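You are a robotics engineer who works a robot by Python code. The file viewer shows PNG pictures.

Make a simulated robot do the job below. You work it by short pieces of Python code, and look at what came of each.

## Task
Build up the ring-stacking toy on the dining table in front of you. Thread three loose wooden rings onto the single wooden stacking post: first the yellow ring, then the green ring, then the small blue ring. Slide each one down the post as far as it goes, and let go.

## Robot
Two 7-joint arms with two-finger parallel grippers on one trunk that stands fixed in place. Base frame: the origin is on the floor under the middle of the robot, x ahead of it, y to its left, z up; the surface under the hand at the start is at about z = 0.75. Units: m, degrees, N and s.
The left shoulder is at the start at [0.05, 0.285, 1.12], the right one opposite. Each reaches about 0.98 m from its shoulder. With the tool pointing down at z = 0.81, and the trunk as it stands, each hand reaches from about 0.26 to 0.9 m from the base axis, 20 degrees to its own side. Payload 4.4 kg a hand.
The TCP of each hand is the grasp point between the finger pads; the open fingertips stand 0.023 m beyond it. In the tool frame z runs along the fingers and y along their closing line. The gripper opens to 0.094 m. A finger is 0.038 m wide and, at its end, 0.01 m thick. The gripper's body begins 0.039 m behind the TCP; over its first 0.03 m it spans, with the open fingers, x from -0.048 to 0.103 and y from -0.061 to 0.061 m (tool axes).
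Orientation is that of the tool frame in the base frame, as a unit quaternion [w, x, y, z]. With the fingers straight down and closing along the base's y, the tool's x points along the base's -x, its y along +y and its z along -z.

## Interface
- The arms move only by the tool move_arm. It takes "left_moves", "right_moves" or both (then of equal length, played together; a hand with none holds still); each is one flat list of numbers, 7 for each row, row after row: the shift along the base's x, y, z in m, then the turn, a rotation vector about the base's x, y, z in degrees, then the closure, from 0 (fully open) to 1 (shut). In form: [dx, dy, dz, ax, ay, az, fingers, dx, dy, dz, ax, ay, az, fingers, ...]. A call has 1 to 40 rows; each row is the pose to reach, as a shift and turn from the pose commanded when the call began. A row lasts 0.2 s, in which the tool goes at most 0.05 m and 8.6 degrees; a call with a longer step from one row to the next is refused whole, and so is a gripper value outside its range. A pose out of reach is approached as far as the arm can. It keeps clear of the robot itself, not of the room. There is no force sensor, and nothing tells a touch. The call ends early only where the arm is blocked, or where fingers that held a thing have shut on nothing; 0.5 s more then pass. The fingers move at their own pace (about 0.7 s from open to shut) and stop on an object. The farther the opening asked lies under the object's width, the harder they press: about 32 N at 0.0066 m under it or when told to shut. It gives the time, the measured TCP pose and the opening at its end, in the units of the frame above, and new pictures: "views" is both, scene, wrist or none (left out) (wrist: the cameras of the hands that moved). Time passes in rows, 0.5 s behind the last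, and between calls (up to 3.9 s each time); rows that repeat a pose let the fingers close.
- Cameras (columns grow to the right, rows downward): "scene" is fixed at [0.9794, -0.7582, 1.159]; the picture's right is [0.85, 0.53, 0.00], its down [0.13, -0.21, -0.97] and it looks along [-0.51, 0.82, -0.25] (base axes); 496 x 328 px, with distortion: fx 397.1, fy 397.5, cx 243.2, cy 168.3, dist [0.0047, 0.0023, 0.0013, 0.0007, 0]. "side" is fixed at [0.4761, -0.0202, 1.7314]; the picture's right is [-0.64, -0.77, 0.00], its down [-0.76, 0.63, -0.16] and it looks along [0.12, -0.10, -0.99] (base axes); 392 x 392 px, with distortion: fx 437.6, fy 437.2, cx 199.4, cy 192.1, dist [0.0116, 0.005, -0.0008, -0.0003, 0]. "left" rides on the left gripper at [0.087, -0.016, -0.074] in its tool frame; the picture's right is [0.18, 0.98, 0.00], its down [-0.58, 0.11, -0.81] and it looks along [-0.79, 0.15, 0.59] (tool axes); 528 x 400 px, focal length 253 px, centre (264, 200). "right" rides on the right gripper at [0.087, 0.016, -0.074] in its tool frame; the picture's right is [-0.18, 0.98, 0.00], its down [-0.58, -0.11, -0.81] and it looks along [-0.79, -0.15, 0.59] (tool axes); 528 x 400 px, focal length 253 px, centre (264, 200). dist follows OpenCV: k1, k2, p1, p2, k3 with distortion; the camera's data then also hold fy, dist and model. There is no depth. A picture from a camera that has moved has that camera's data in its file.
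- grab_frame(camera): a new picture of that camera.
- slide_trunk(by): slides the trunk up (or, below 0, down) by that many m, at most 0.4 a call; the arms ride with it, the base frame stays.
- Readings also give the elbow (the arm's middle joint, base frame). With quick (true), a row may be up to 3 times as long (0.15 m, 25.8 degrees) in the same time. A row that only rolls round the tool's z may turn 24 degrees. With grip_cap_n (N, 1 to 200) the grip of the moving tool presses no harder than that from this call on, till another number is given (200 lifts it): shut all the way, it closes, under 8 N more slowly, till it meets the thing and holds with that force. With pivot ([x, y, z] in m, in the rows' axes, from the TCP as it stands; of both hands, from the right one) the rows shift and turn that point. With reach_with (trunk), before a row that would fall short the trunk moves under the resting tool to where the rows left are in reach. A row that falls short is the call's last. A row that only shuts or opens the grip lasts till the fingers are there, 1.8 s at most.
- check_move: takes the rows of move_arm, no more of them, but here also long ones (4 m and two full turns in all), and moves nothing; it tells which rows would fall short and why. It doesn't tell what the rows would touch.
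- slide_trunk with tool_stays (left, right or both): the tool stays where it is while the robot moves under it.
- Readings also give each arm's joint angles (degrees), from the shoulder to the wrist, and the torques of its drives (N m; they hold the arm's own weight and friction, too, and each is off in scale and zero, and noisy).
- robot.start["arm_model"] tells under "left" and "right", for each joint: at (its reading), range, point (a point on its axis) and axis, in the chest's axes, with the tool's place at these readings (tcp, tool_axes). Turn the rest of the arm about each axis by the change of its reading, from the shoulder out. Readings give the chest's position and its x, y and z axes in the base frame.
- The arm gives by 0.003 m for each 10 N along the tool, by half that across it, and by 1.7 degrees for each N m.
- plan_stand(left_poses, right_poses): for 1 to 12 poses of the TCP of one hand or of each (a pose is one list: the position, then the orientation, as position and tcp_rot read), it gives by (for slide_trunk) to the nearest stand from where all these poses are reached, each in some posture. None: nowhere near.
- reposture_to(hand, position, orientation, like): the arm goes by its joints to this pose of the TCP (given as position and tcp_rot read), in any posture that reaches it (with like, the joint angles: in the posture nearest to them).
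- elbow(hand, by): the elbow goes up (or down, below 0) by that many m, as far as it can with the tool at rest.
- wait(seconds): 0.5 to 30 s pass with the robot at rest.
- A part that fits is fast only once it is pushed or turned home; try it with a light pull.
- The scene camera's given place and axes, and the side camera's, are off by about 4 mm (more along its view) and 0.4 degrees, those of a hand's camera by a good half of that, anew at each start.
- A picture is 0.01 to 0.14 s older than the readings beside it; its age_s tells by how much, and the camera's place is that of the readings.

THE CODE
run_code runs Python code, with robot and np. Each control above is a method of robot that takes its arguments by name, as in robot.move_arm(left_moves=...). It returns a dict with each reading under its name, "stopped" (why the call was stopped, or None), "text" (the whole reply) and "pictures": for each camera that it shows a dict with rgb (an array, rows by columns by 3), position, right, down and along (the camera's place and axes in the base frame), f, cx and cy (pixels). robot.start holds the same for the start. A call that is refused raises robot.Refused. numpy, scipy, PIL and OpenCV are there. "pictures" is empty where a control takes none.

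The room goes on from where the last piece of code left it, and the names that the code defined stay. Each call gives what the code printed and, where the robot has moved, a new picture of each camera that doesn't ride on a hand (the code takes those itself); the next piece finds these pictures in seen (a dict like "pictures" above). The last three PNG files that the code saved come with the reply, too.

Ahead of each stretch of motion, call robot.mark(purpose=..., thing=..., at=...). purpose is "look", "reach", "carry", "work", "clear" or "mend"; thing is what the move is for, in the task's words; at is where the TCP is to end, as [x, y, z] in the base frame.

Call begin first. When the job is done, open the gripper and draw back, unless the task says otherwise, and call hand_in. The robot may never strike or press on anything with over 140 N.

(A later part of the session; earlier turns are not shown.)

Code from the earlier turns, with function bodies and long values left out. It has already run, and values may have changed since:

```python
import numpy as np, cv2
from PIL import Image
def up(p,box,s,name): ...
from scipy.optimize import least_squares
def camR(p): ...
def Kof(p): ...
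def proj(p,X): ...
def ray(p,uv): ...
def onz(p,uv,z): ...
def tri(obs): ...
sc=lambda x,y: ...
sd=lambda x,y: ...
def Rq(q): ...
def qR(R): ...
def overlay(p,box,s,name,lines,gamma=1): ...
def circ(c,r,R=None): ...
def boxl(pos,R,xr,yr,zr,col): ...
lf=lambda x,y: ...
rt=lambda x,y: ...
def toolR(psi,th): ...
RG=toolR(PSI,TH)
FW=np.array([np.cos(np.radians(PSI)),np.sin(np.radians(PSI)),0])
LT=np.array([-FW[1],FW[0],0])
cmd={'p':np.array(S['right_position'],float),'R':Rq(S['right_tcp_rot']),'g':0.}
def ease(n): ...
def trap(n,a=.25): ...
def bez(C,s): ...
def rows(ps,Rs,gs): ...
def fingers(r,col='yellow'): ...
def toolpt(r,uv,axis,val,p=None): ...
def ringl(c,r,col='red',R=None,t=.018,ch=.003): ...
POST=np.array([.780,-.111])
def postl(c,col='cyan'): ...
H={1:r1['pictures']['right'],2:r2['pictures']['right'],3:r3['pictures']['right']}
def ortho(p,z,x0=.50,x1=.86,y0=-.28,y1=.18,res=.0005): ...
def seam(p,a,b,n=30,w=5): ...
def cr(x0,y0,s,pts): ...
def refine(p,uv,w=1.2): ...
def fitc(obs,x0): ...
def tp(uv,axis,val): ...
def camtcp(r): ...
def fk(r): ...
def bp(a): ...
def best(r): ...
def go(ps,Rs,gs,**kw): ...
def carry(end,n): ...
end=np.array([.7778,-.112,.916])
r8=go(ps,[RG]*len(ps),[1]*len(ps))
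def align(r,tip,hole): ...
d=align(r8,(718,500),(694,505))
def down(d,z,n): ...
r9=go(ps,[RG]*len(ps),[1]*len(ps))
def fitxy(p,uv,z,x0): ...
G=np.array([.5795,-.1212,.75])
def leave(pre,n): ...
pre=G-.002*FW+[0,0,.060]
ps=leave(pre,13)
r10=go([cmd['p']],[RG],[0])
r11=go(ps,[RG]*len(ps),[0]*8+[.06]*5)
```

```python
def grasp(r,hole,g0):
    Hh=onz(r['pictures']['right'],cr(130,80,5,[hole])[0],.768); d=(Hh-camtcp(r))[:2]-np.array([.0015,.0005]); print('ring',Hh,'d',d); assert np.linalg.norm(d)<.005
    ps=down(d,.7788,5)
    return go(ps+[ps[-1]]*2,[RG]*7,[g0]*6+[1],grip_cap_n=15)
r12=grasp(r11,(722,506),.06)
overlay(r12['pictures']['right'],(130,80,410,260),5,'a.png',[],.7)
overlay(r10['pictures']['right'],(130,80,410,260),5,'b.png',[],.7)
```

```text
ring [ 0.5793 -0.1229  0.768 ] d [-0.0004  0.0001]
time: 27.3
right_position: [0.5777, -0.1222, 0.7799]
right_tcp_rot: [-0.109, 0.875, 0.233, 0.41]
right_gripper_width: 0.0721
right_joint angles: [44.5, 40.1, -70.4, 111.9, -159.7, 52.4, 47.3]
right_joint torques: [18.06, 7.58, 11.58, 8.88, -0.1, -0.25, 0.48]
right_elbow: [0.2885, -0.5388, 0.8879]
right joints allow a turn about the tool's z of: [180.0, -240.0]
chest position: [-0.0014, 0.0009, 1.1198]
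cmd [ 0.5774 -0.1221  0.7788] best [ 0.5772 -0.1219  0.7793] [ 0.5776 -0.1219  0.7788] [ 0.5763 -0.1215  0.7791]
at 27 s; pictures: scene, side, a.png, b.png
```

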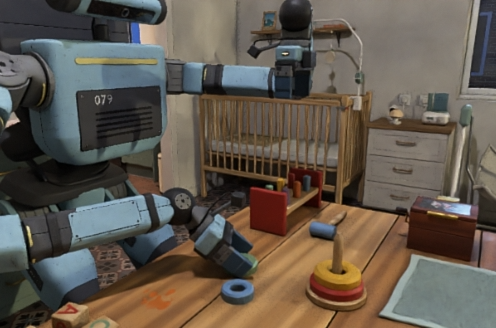

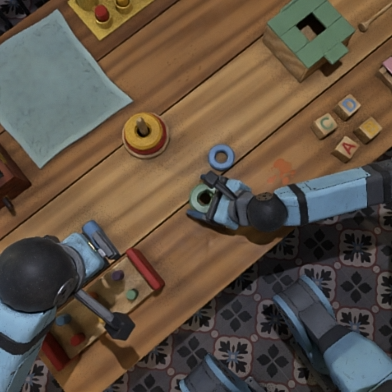

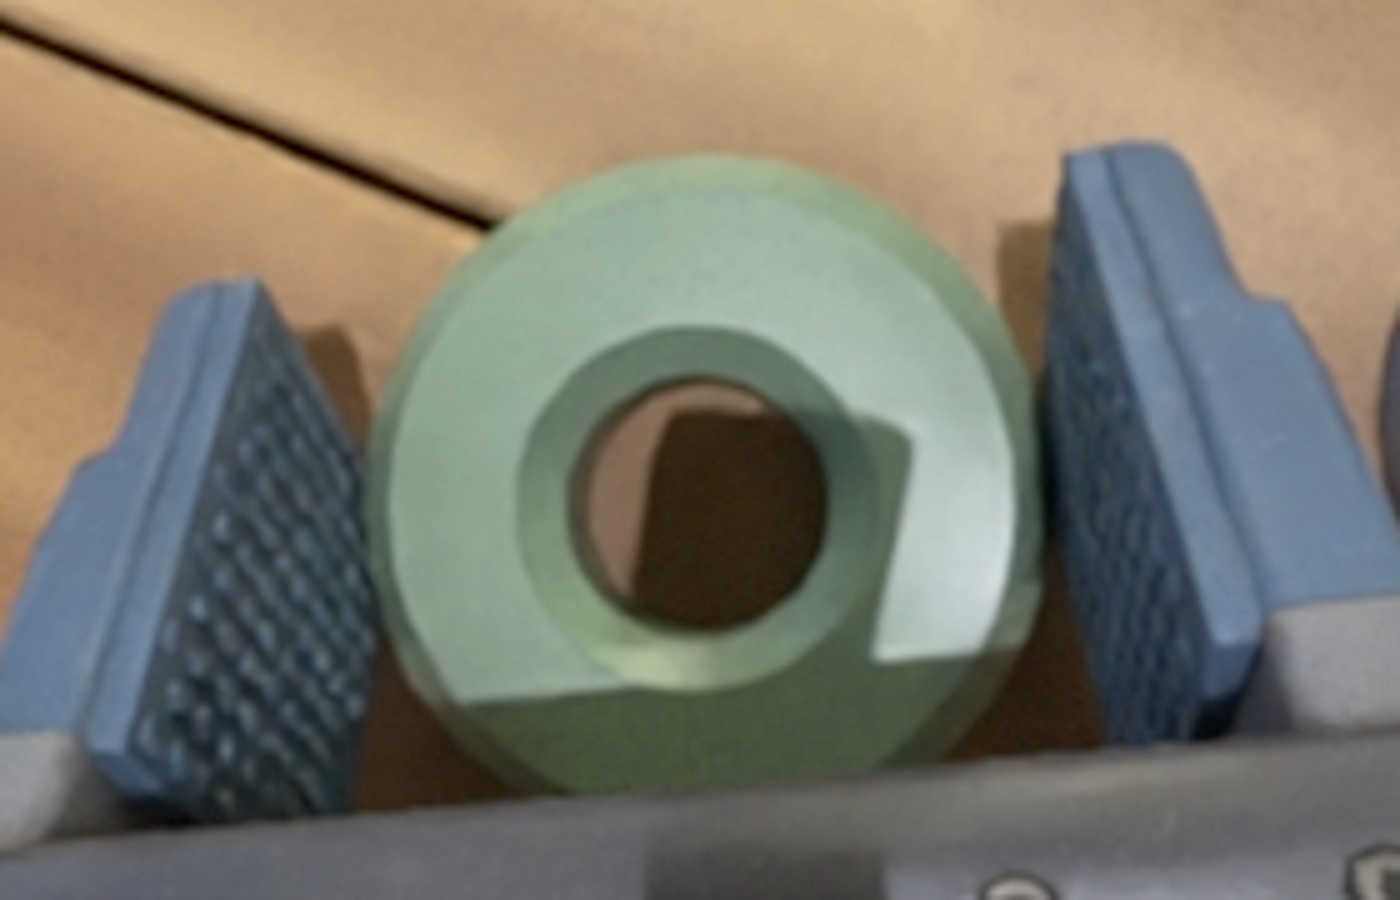

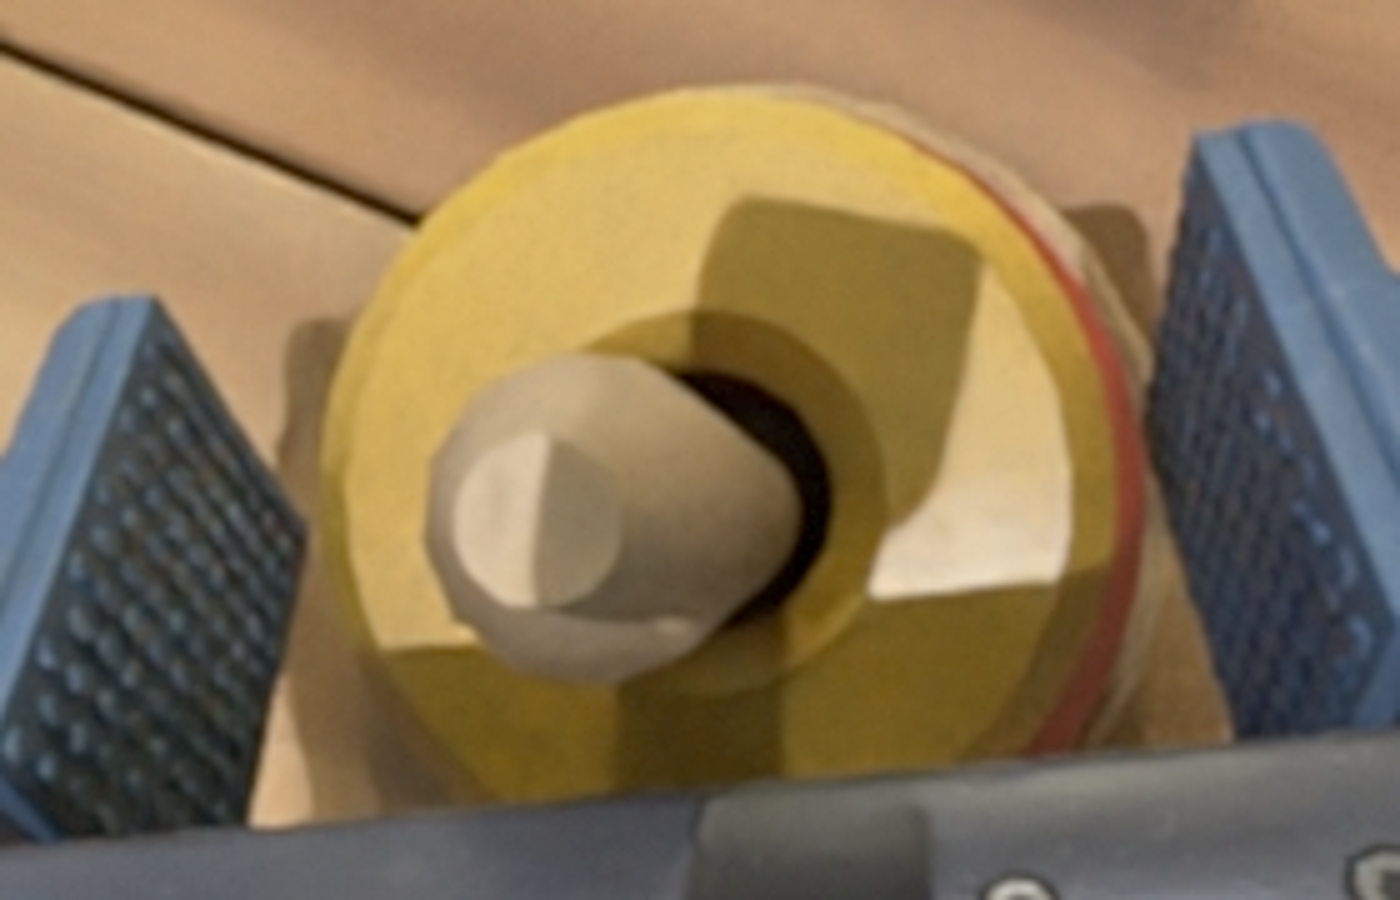

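```python
end=np.array([.7784,-.1110,.916])
ps=carry(end,15)
robot.mark(purpose="carry",thing="green ring",at=[.7784,-.111,.829])
r13=go(ps,[RG]*len(ps),[1]*len(ps))
overlay(r13['pictures']['right'],(130,80,410,260),5,'a.png',[],.7)
a=overlay(r13['pictures']['scene'],(295,195,380,320),8,'b.png',[],.7); b=overlay(r11['pictures']['scene'],(295,195,380,320),8,'b.png',[(circ([.7785,-.112,z],rr),'cyan') for z,rr in ((.7814-.004,.0485),(.7994-.004,.0425))],.7)
Image.fromarray(np.hstack([a,b])).save('b.png')
```

```text
time: 30.8
right_position: [0.7791, -0.111, 0.9179]
right_tcp_rot: [-0.109, 0.875, 0.233, 0.41]
right_gripper_width: 0.0721
right_joint angles: [65.6, 27.5, -66.4, 83.4, -132.3, 51.7, 25.3]
right_joint torques: [30.74, 2.63, 15.31, 6.45, -0.11, -0.72, 0.1]
right_elbow: [0.3991, -0.4631, 0.9685]
right joints allow a turn about the tool's z of: [180.0, -270.0]
chest position: [-0.0011, 0.0008, 1.1206]
cmd [ 0.7784 -0.111   0.916 ] best [ 0.7783 -0.1105  0.9177] [ 0.7783 -0.1112  0.9177] [ 0.7777 -0.1092  0.9174]
at 31 s; pictures: scene, side, a.png, b.png
```

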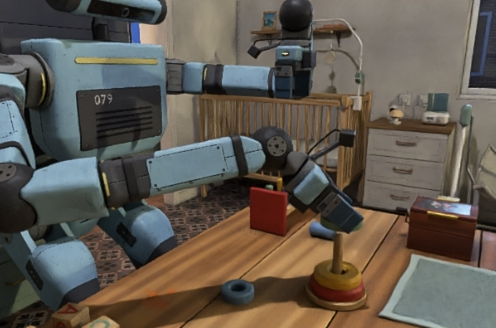

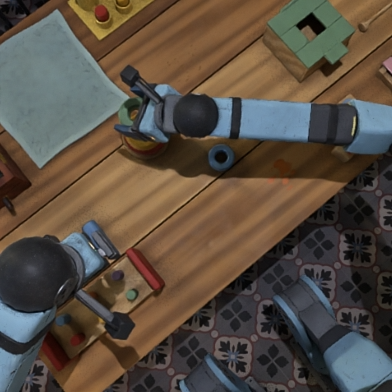

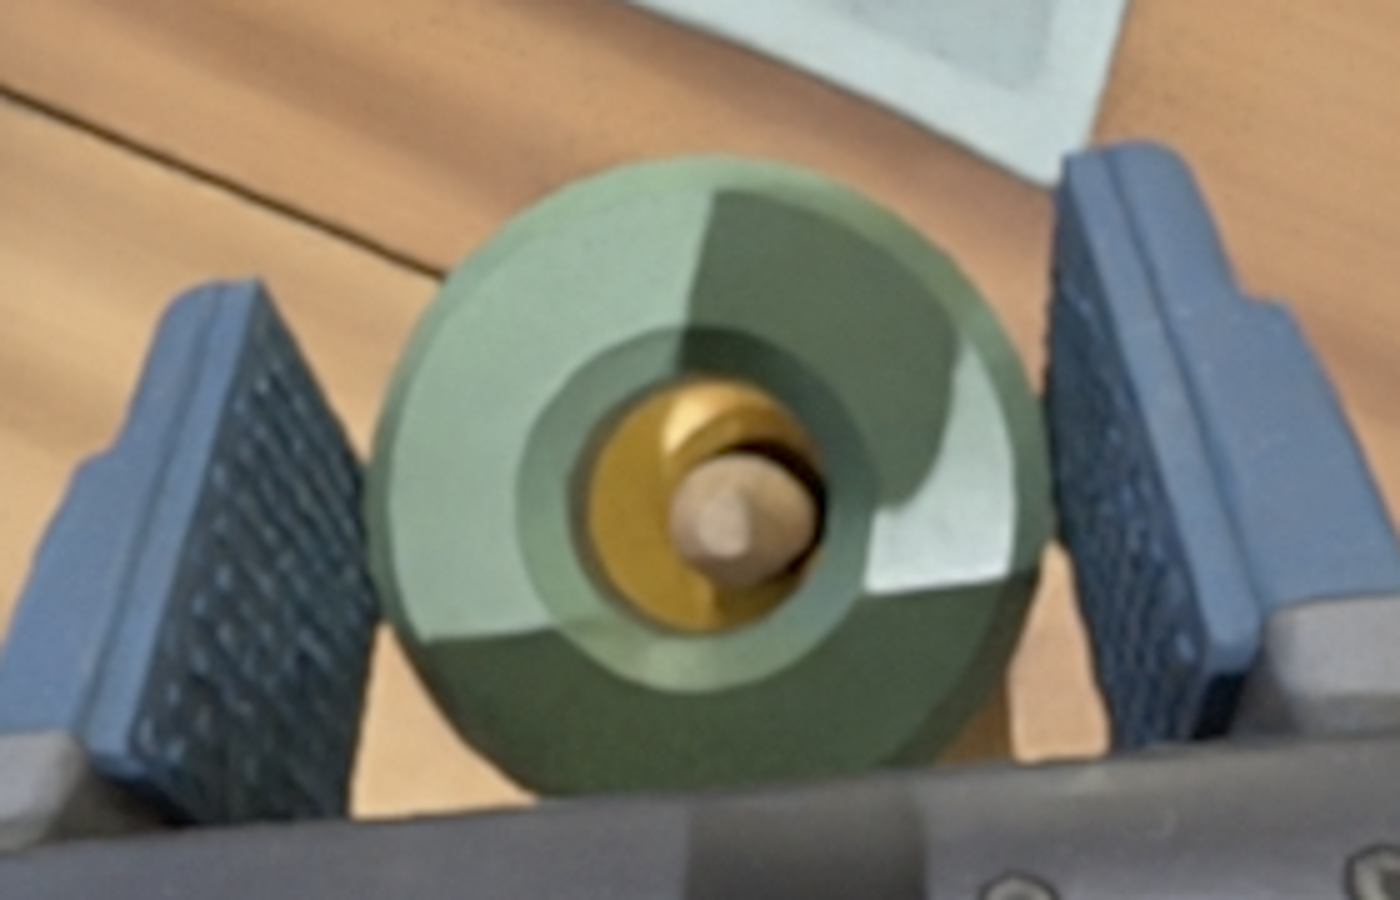

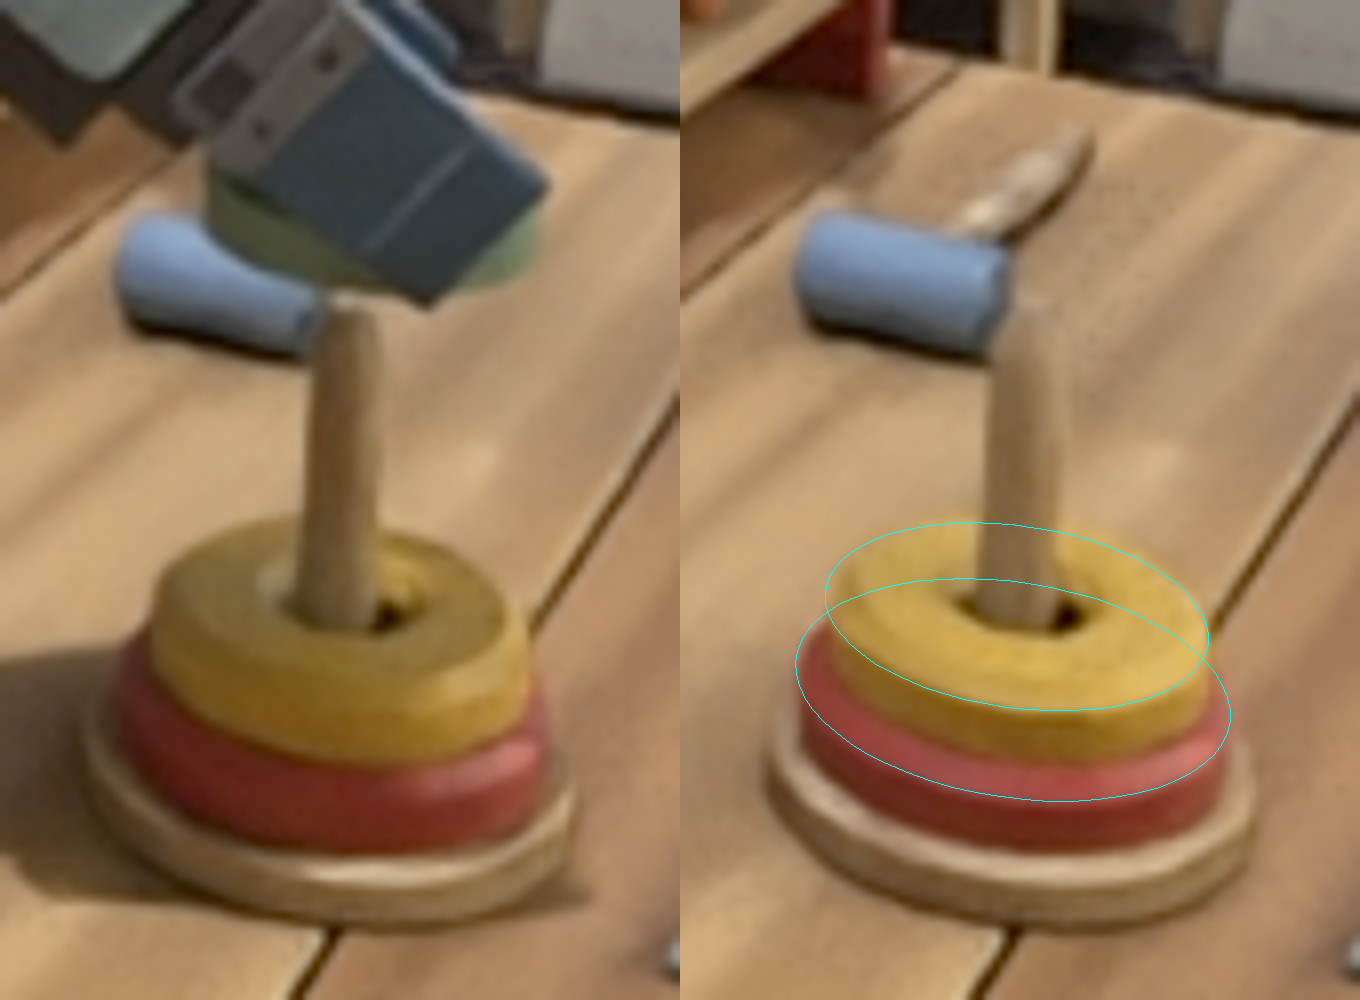

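```python
d=align(r13,(722,520),(696,508)); assert np.linalg.norm(d)<.004
ps=down(d,.828,10)
r14=go(ps,[RG]*len(ps),[1]*len(ps))
overlay(r14['pictures']['right'],(130,80,410,260),5,'a.png',[],.7)
overlay(r14['pictures']['scene'],(280,210,390,320),9,'b.png',[],.7)
```

```text
tip [ 0.7778 -0.111   0.872 ] hole [ 0.7795 -0.1112  0.9057] d [-0.0017  0.0002]
time: 33.1
right_position: [0.7772, -0.1106, 0.8291]
right_tcp_rot: [-0.109, 0.875, 0.233, 0.41]
right_gripper_width: 0.0721
right_joint angles: [59.9, 26.4, -68.8, 79.4, -137.1, 44.2, 26.0]
right_joint torques: [28.85, 1.54, 12.76, 7.38, -0.04, -0.21, 0.44]
right_elbow: [0.3854, -0.4542, 0.9346]
right joints allow a turn about the tool's z of: [190.0, -290.0]
chest position: [-0.0013, 0.001, 1.1199]
cmd [ 0.7767 -0.1108  0.828 ] best [ 0.7765 -0.1097  0.8289] [ 0.7771 -0.1102  0.8291] [ 0.7753 -0.1083  0.8284]
at 33 s; pictures: scene, side, a.png, b.png
```

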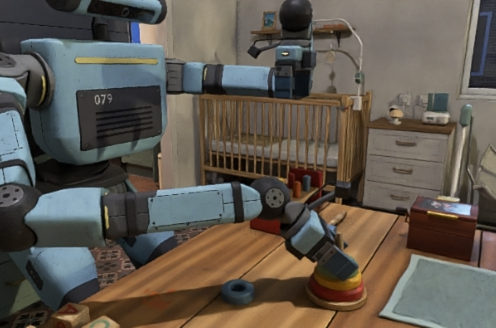

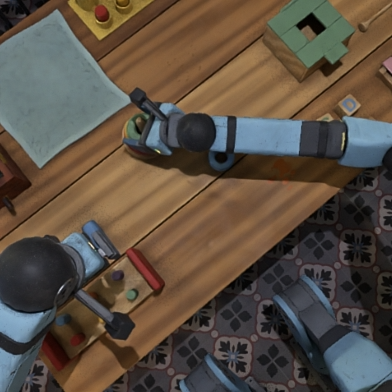

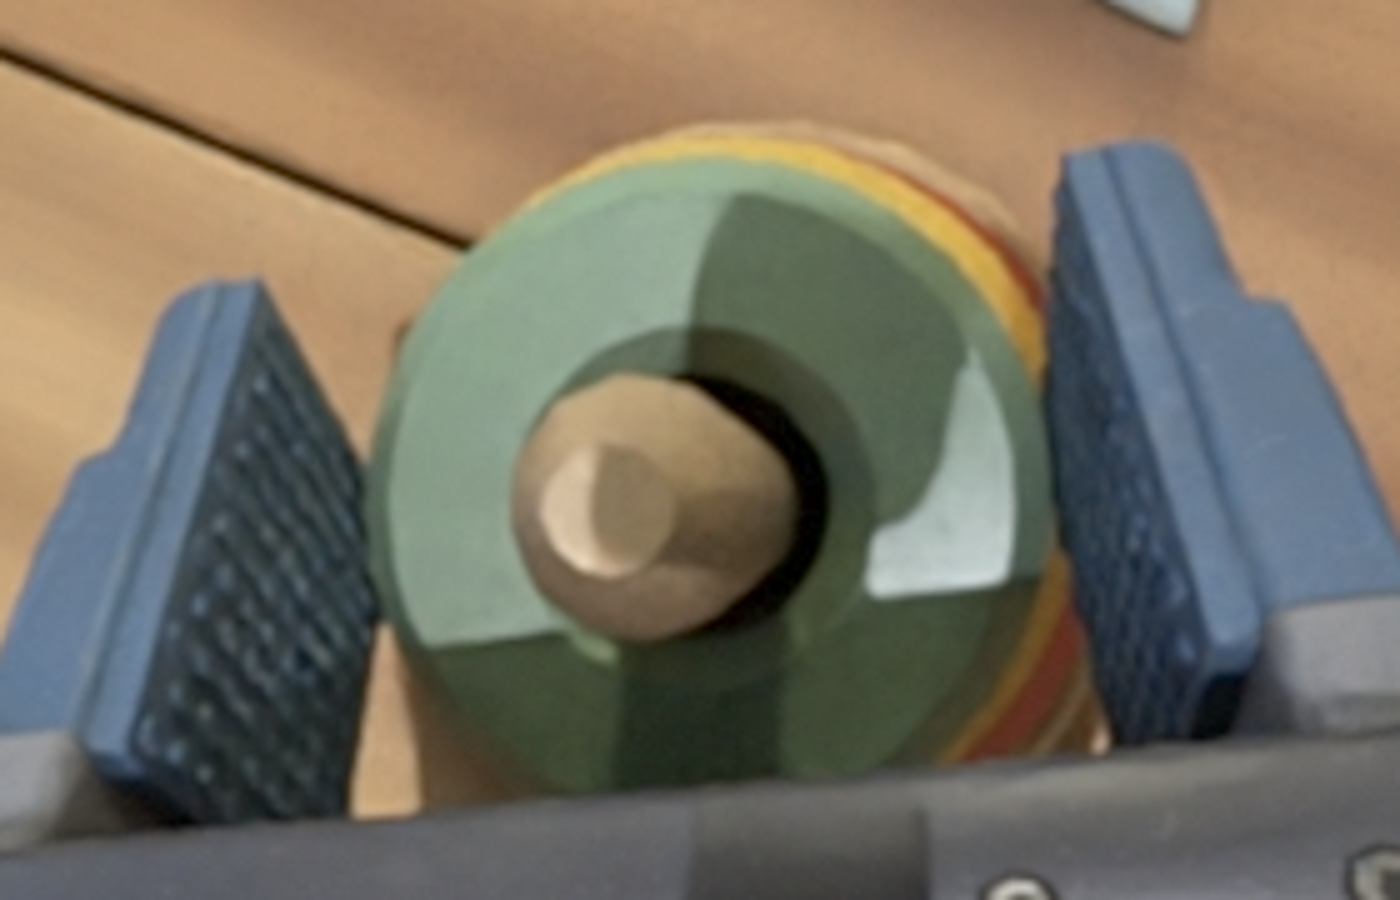

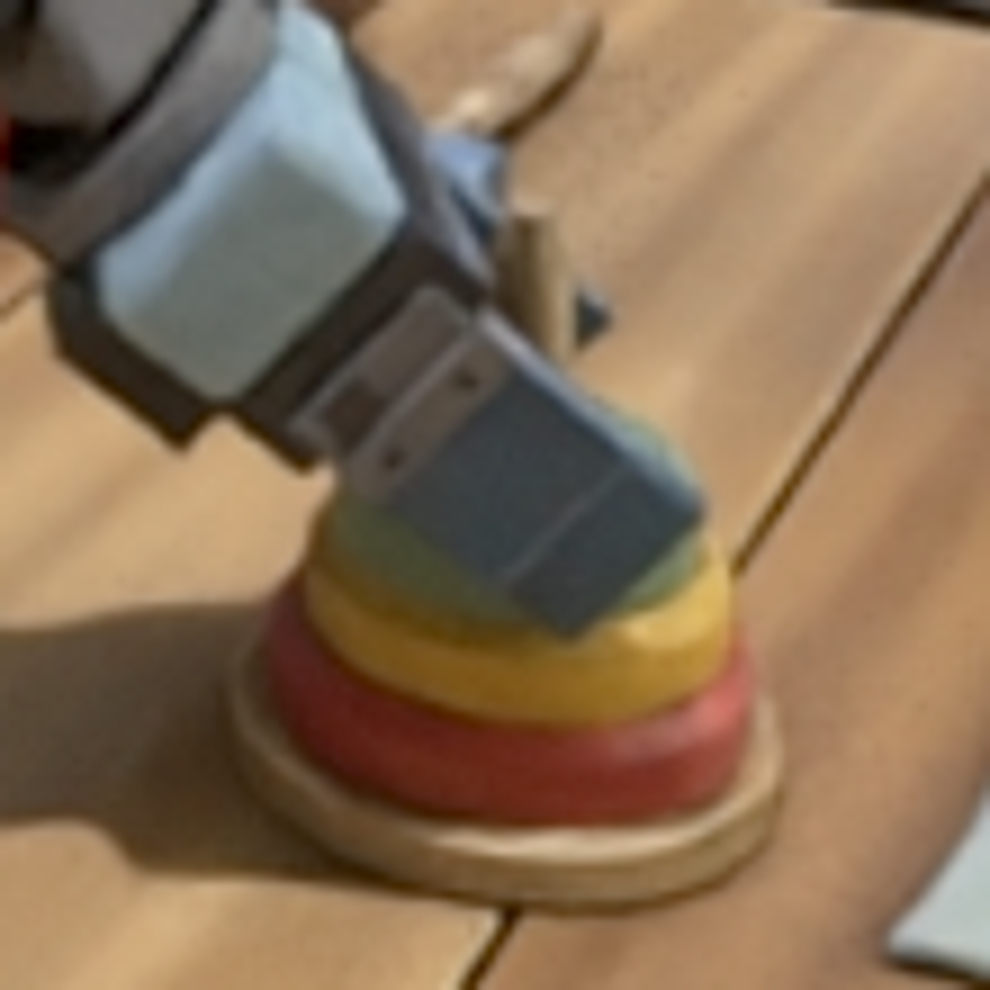

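```python
B=np.array([.6288,-.2106,.75])
pre=B-.002*FW+[0,0,.060]
ps=leave(pre,12)
robot.mark(purpose="clear",thing="green ring",at=list(map(float,cmd['p'])))
r15=go([cmd['p']],[RG],[.06])
assert r15['right_gripper_width']>.084
robot.mark(purpose="reach",thing="small blue ring",at=[float(pre[0]),float(pre[1]),.779])
r16=go(ps,[RG]*len(ps),[.06]*6+[.18]*6)
overlay(r16['pictures']['right'],(130,80,410,260),5,'a.png',[],.7)
overlay(r16['pictures']['scene'],(190,180,390,320),6,'b.png',[],.7)
overlay(r15['pictures']['right'],(130,80,410,260),5,'c.png',[],.7)
```

```text
time: 33.9
right_position: [0.7758, -0.1094, 0.8278]
right_tcp_rot: [-0.109, 0.875, 0.233, 0.41]
right_gripper_width: 0.0882
right_joint angles: [59.8, 26.4, -68.8, 79.4, -137.2, 44.1, 26.0]
right_joint torques: [30.65, 3.17, 13.62, 7.44, -0.08, -0.6, 0.18]
right_elbow: [0.3839, -0.454, 0.9353]
right joints allow a turn about the tool's z of: [190.0, -290.0]
chest position: [-0.0011, 0.001, 1.1198]
cmd [ 0.7767 -0.1108  0.828 ] best [ 0.7759 -0.1097  0.8277] [ 0.7766 -0.1116  0.8279] [ 0.7752 -0.1082  0.8273]
time: 36.6
right_position: [0.6265, -0.2122, 0.809]
right_tcp_rot: [-0.11, 0.876, 0.233, 0.409]
right_gripper_width: 0.0772
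right_joint angles: [47.5, 48.6, -66.1, 108.4, -144.8, 44.8, 35.5]
right_joint torques: [22.52, 8.97, 13.57, 7.65, -0.06, -0.36, 0.22]
right_elbow: [0.2682, -0.5858, 0.9289]
right joints allow a turn about the tool's z of: [190.0, -260.0]
chest position: [-0.001, 0.0008, 1.119]
cmd [ 0.6271 -0.2116  0.81  ] best [ 0.6259 -0.212   0.8086] [ 0.6259 -0.2128  0.8084] [ 0.6253 -0.2111  0.8085]
at 37 s; pictures: scene, side, a.png, b.png, c.png
```

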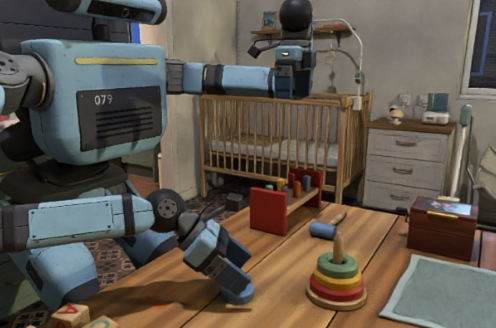

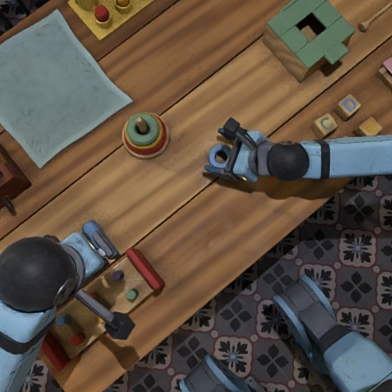

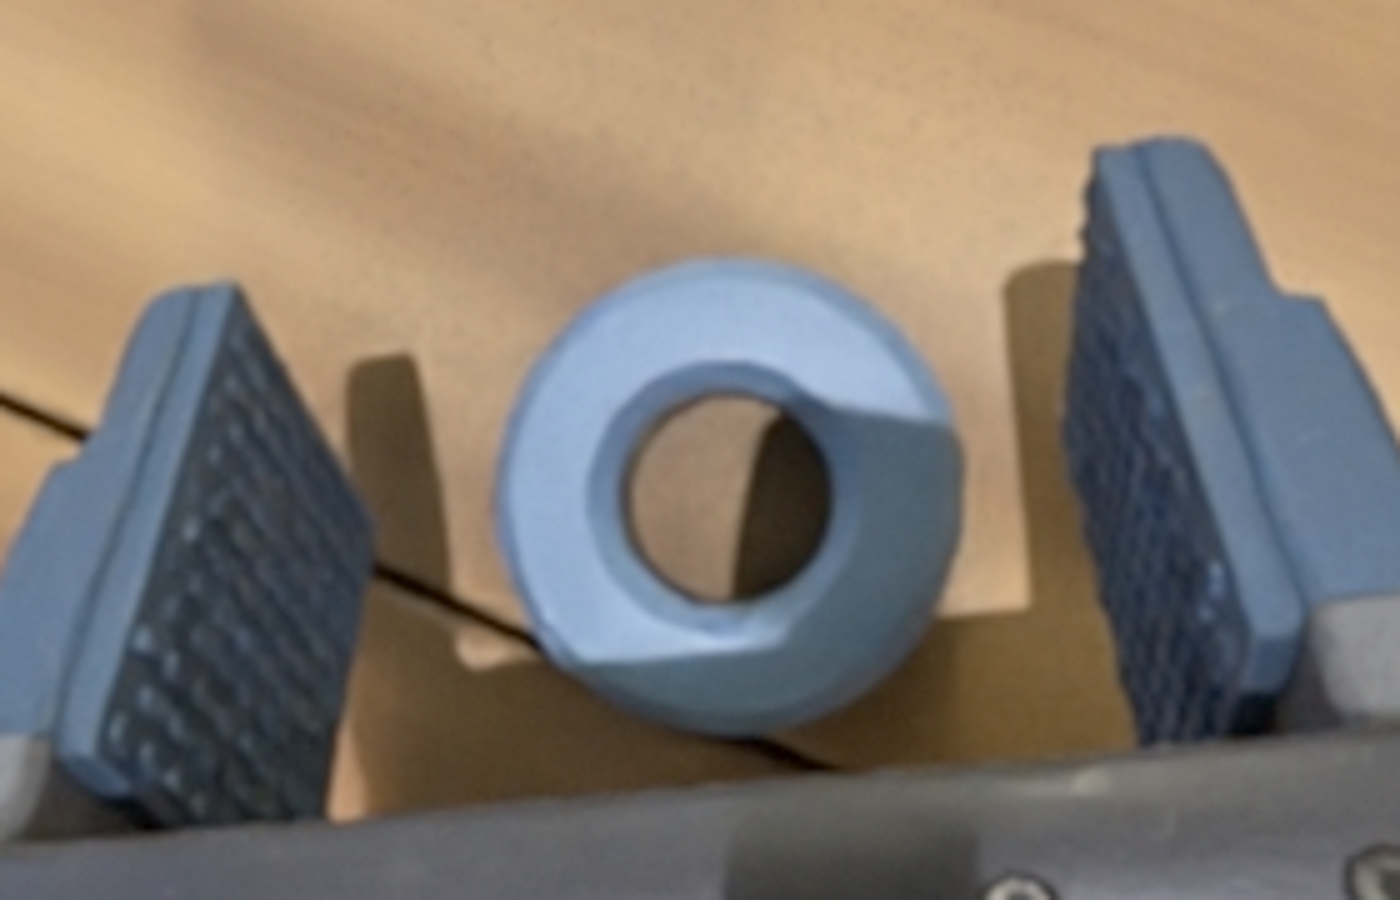

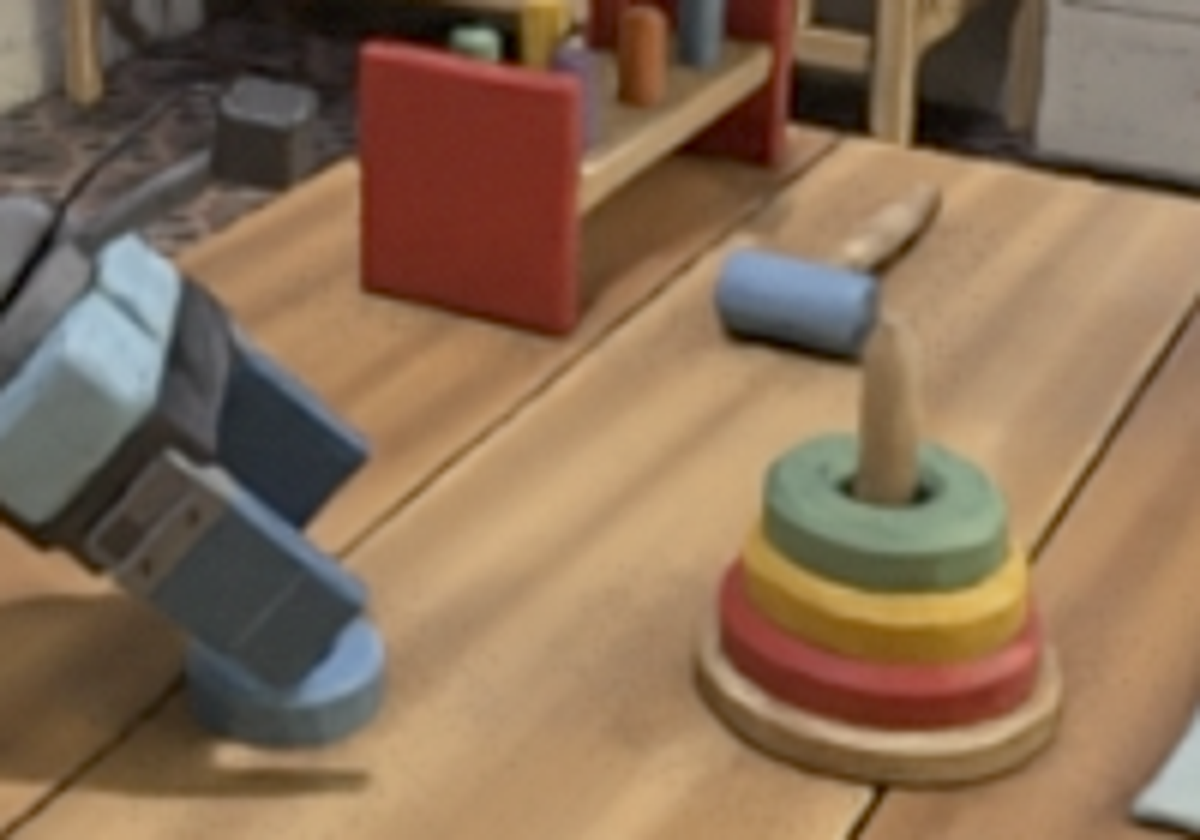

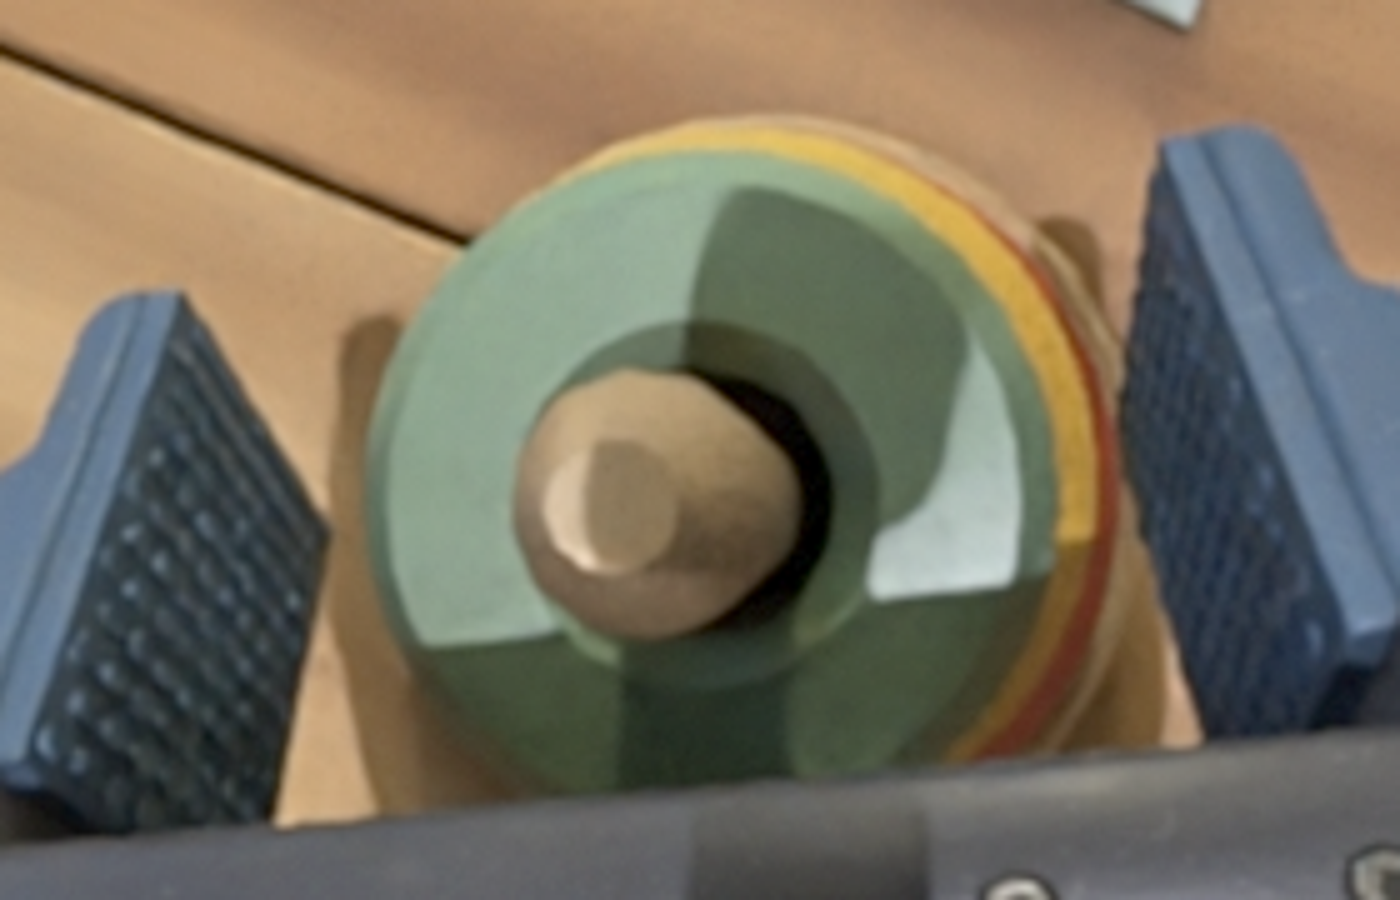

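```python
Hh=onz(r16['pictures']['right'],cr(130,80,5,[(725,498)])[0],.768); d=(Hh-camtcp(r16))[:2]-np.array([.0015,.0005]); print(Hh,d); assert np.linalg.norm(d)<.005
ps=down(d,.7795,5)
r17=go(ps+[ps[-1]]*2,[RG]*7,[.18]*6+[1],grip_cap_n=15)
overlay(r17['pictures']['right'],(130,80,410,260),5,'a.png',[],.7)
```

```text
[ 0.6282 -0.2123  0.768 ] [0.0008 0.0001]
time: 39.5
right_position: [0.6288, -0.2107, 0.7788]
right_tcp_rot: [-0.109, 0.875, 0.234, 0.409]
right_gripper_width: 0.0602
right_joint angles: [45.9, 47.6, -67.3, 105.9, -147.3, 42.2, 36.2]
right_joint torques: [21.56, 8.08, 14.06, 7.57, -0.37, -0.46, 0.23]
right_elbow: [0.2676, -0.5825, 0.9175]
right joints allow a turn about the tool's z of: [190.0, -250.0]
chest position: [-0.001, 0.0008, 1.1186]
cmd [ 0.6279 -0.2115  0.7795] best [ 0.6278 -0.2109  0.7794] [ 0.6278 -0.2117  0.7804] [ 0.6269 -0.2104  0.779 ]
at 40 s; pictures: scene, side, a.png
```

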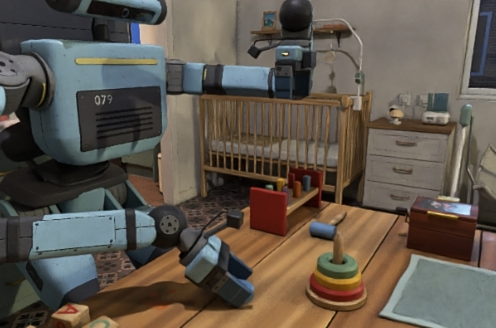

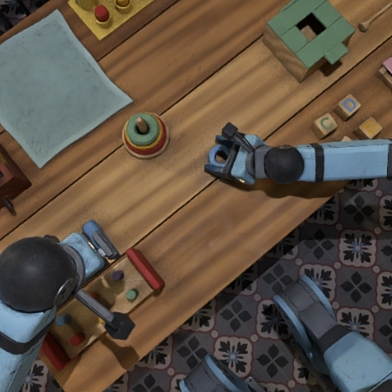

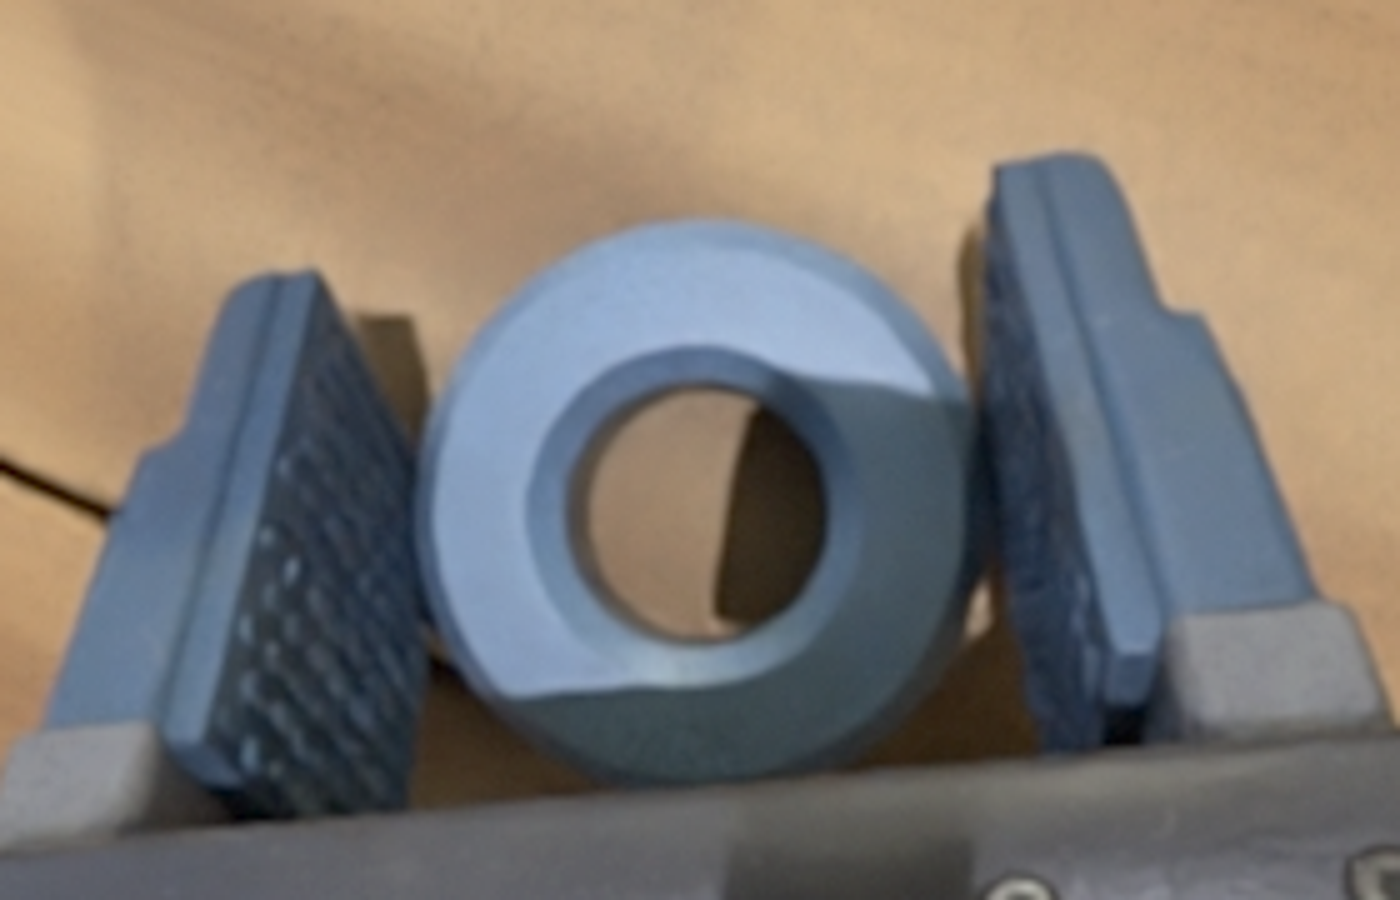

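```python
end=np.array([.7775,-.1105,.916])
ps=carry(end,15)
robot.mark(purpose="carry",thing="small blue ring",at=[.7775,-.1105,.846])
r18=go(ps,[RG]*len(ps),[1]*len(ps))
overlay(r18['pictures']['right'],(130,80,410,260),5,'a.png',[],.7)
overlay(r18['pictures']['scene'],(295,195,380,320),8,'b.png',[],.7)
```

```text
time: 42.9
right_position: [0.7772, -0.111, 0.9172]
right_tcp_rot: [-0.11, 0.875, 0.234, 0.408]
right_gripper_width: 0.0602
right_joint angles: [65.6, 27.5, -66.4, 83.6, -132.3, 51.8, 25.3]
right_joint torques: [30.8, 1.12, 14.48, 6.21, -0.26, -0.52, 0.29]
right_elbow: [0.3992, -0.4662, 0.9692]
right joints allow a turn about the tool's z of: [180.0, -270.0]
chest position: [-0.0001, -0.0013, 1.1206]
cmd [ 0.7775 -0.1105  0.916 ] best [ 0.7775 -0.1107  0.9178] [ 0.7779 -0.1108  0.9182] [ 0.7775 -0.1102  0.918 ]
at 43 s; pictures: scene, side, a.png, b.png
```

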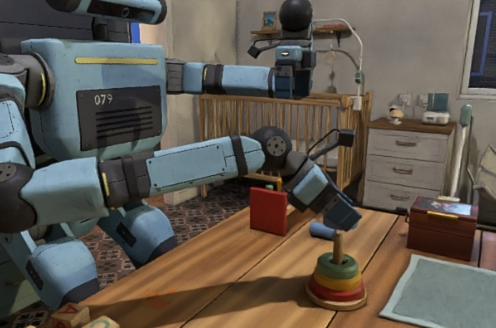

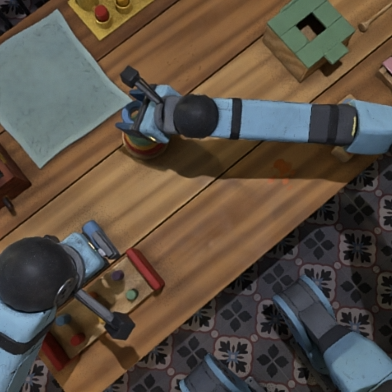

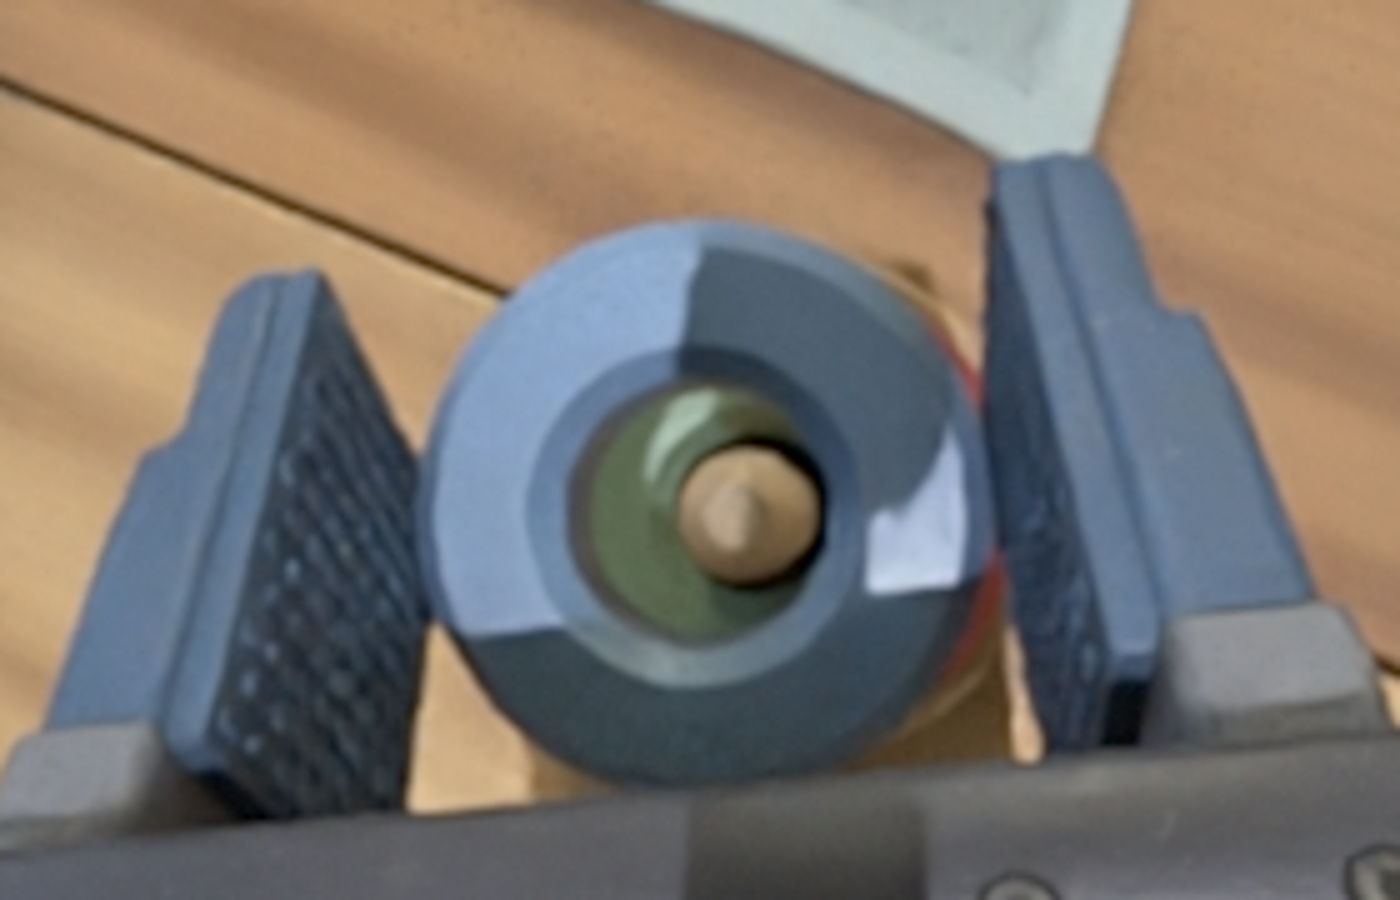

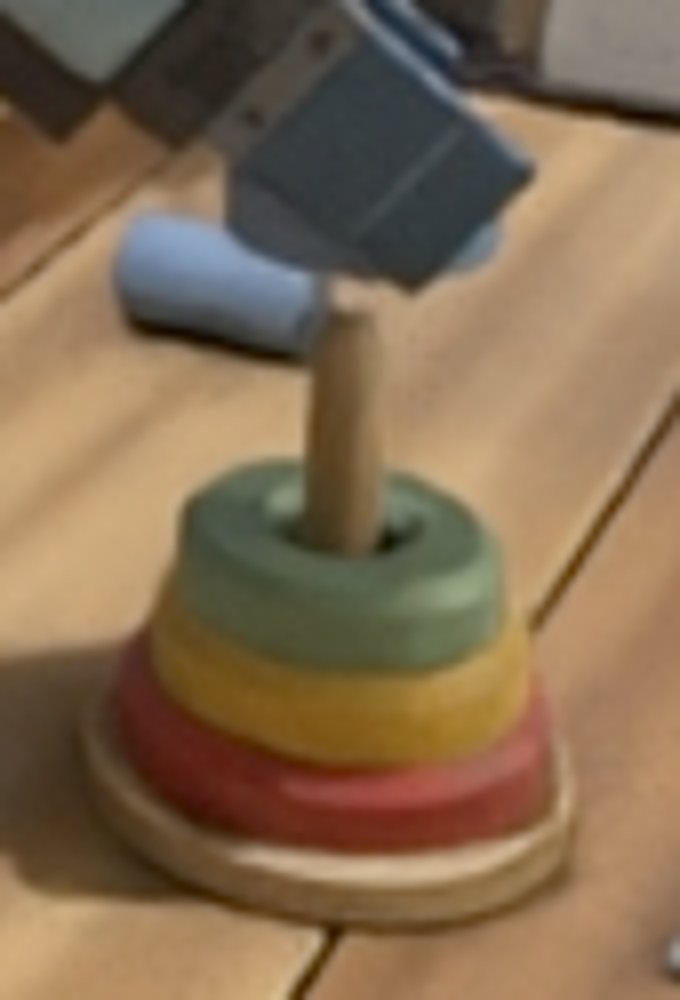

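```python
d=align(r18,(733,514),(696,517)); assert np.linalg.norm(d)<.004
ps=down(d,.8462,9)
r19=go(ps,[RG]*len(ps),[1]*len(ps))
overlay(r19['pictures']['right'],(130,80,410,260),5,'a.png',[],.7)
overlay(r19['pictures']['scene'],(280,210,390,320),9,'b.png',[],.7)
```

```text
tip [ 0.7786 -0.1114  0.872 ] hole [ 0.7782 -0.111   0.9062] d [ 0.0004 -0.0004]
time: 45.1
right_position: [0.7776, -0.1108, 0.848]
right_tcp_rot: [-0.11, 0.875, 0.234, 0.409]
right_gripper_width: 0.0602
right_joint angles: [60.6, 26.6, -67.4, 80.3, -136.0, 46.0, 25.0]
right_joint torques: [28.25, 2.2, 13.19, 7.18, 0.03, -0.29, 0.31]
right_elbow: [0.3871, -0.4568, 0.9395]
right joints allow a turn about the tool's z of: [190.0, -290.0]
chest position: [-0.0003, -0.0013, 1.1207]
cmd [ 0.7779 -0.1109  0.8462] best [ 0.7777 -0.1116  0.848 ] [ 0.7775 -0.1122  0.8474] [ 0.778  -0.1118  0.8486]
at 45 s; pictures: scene, side, a.png, b.png
```

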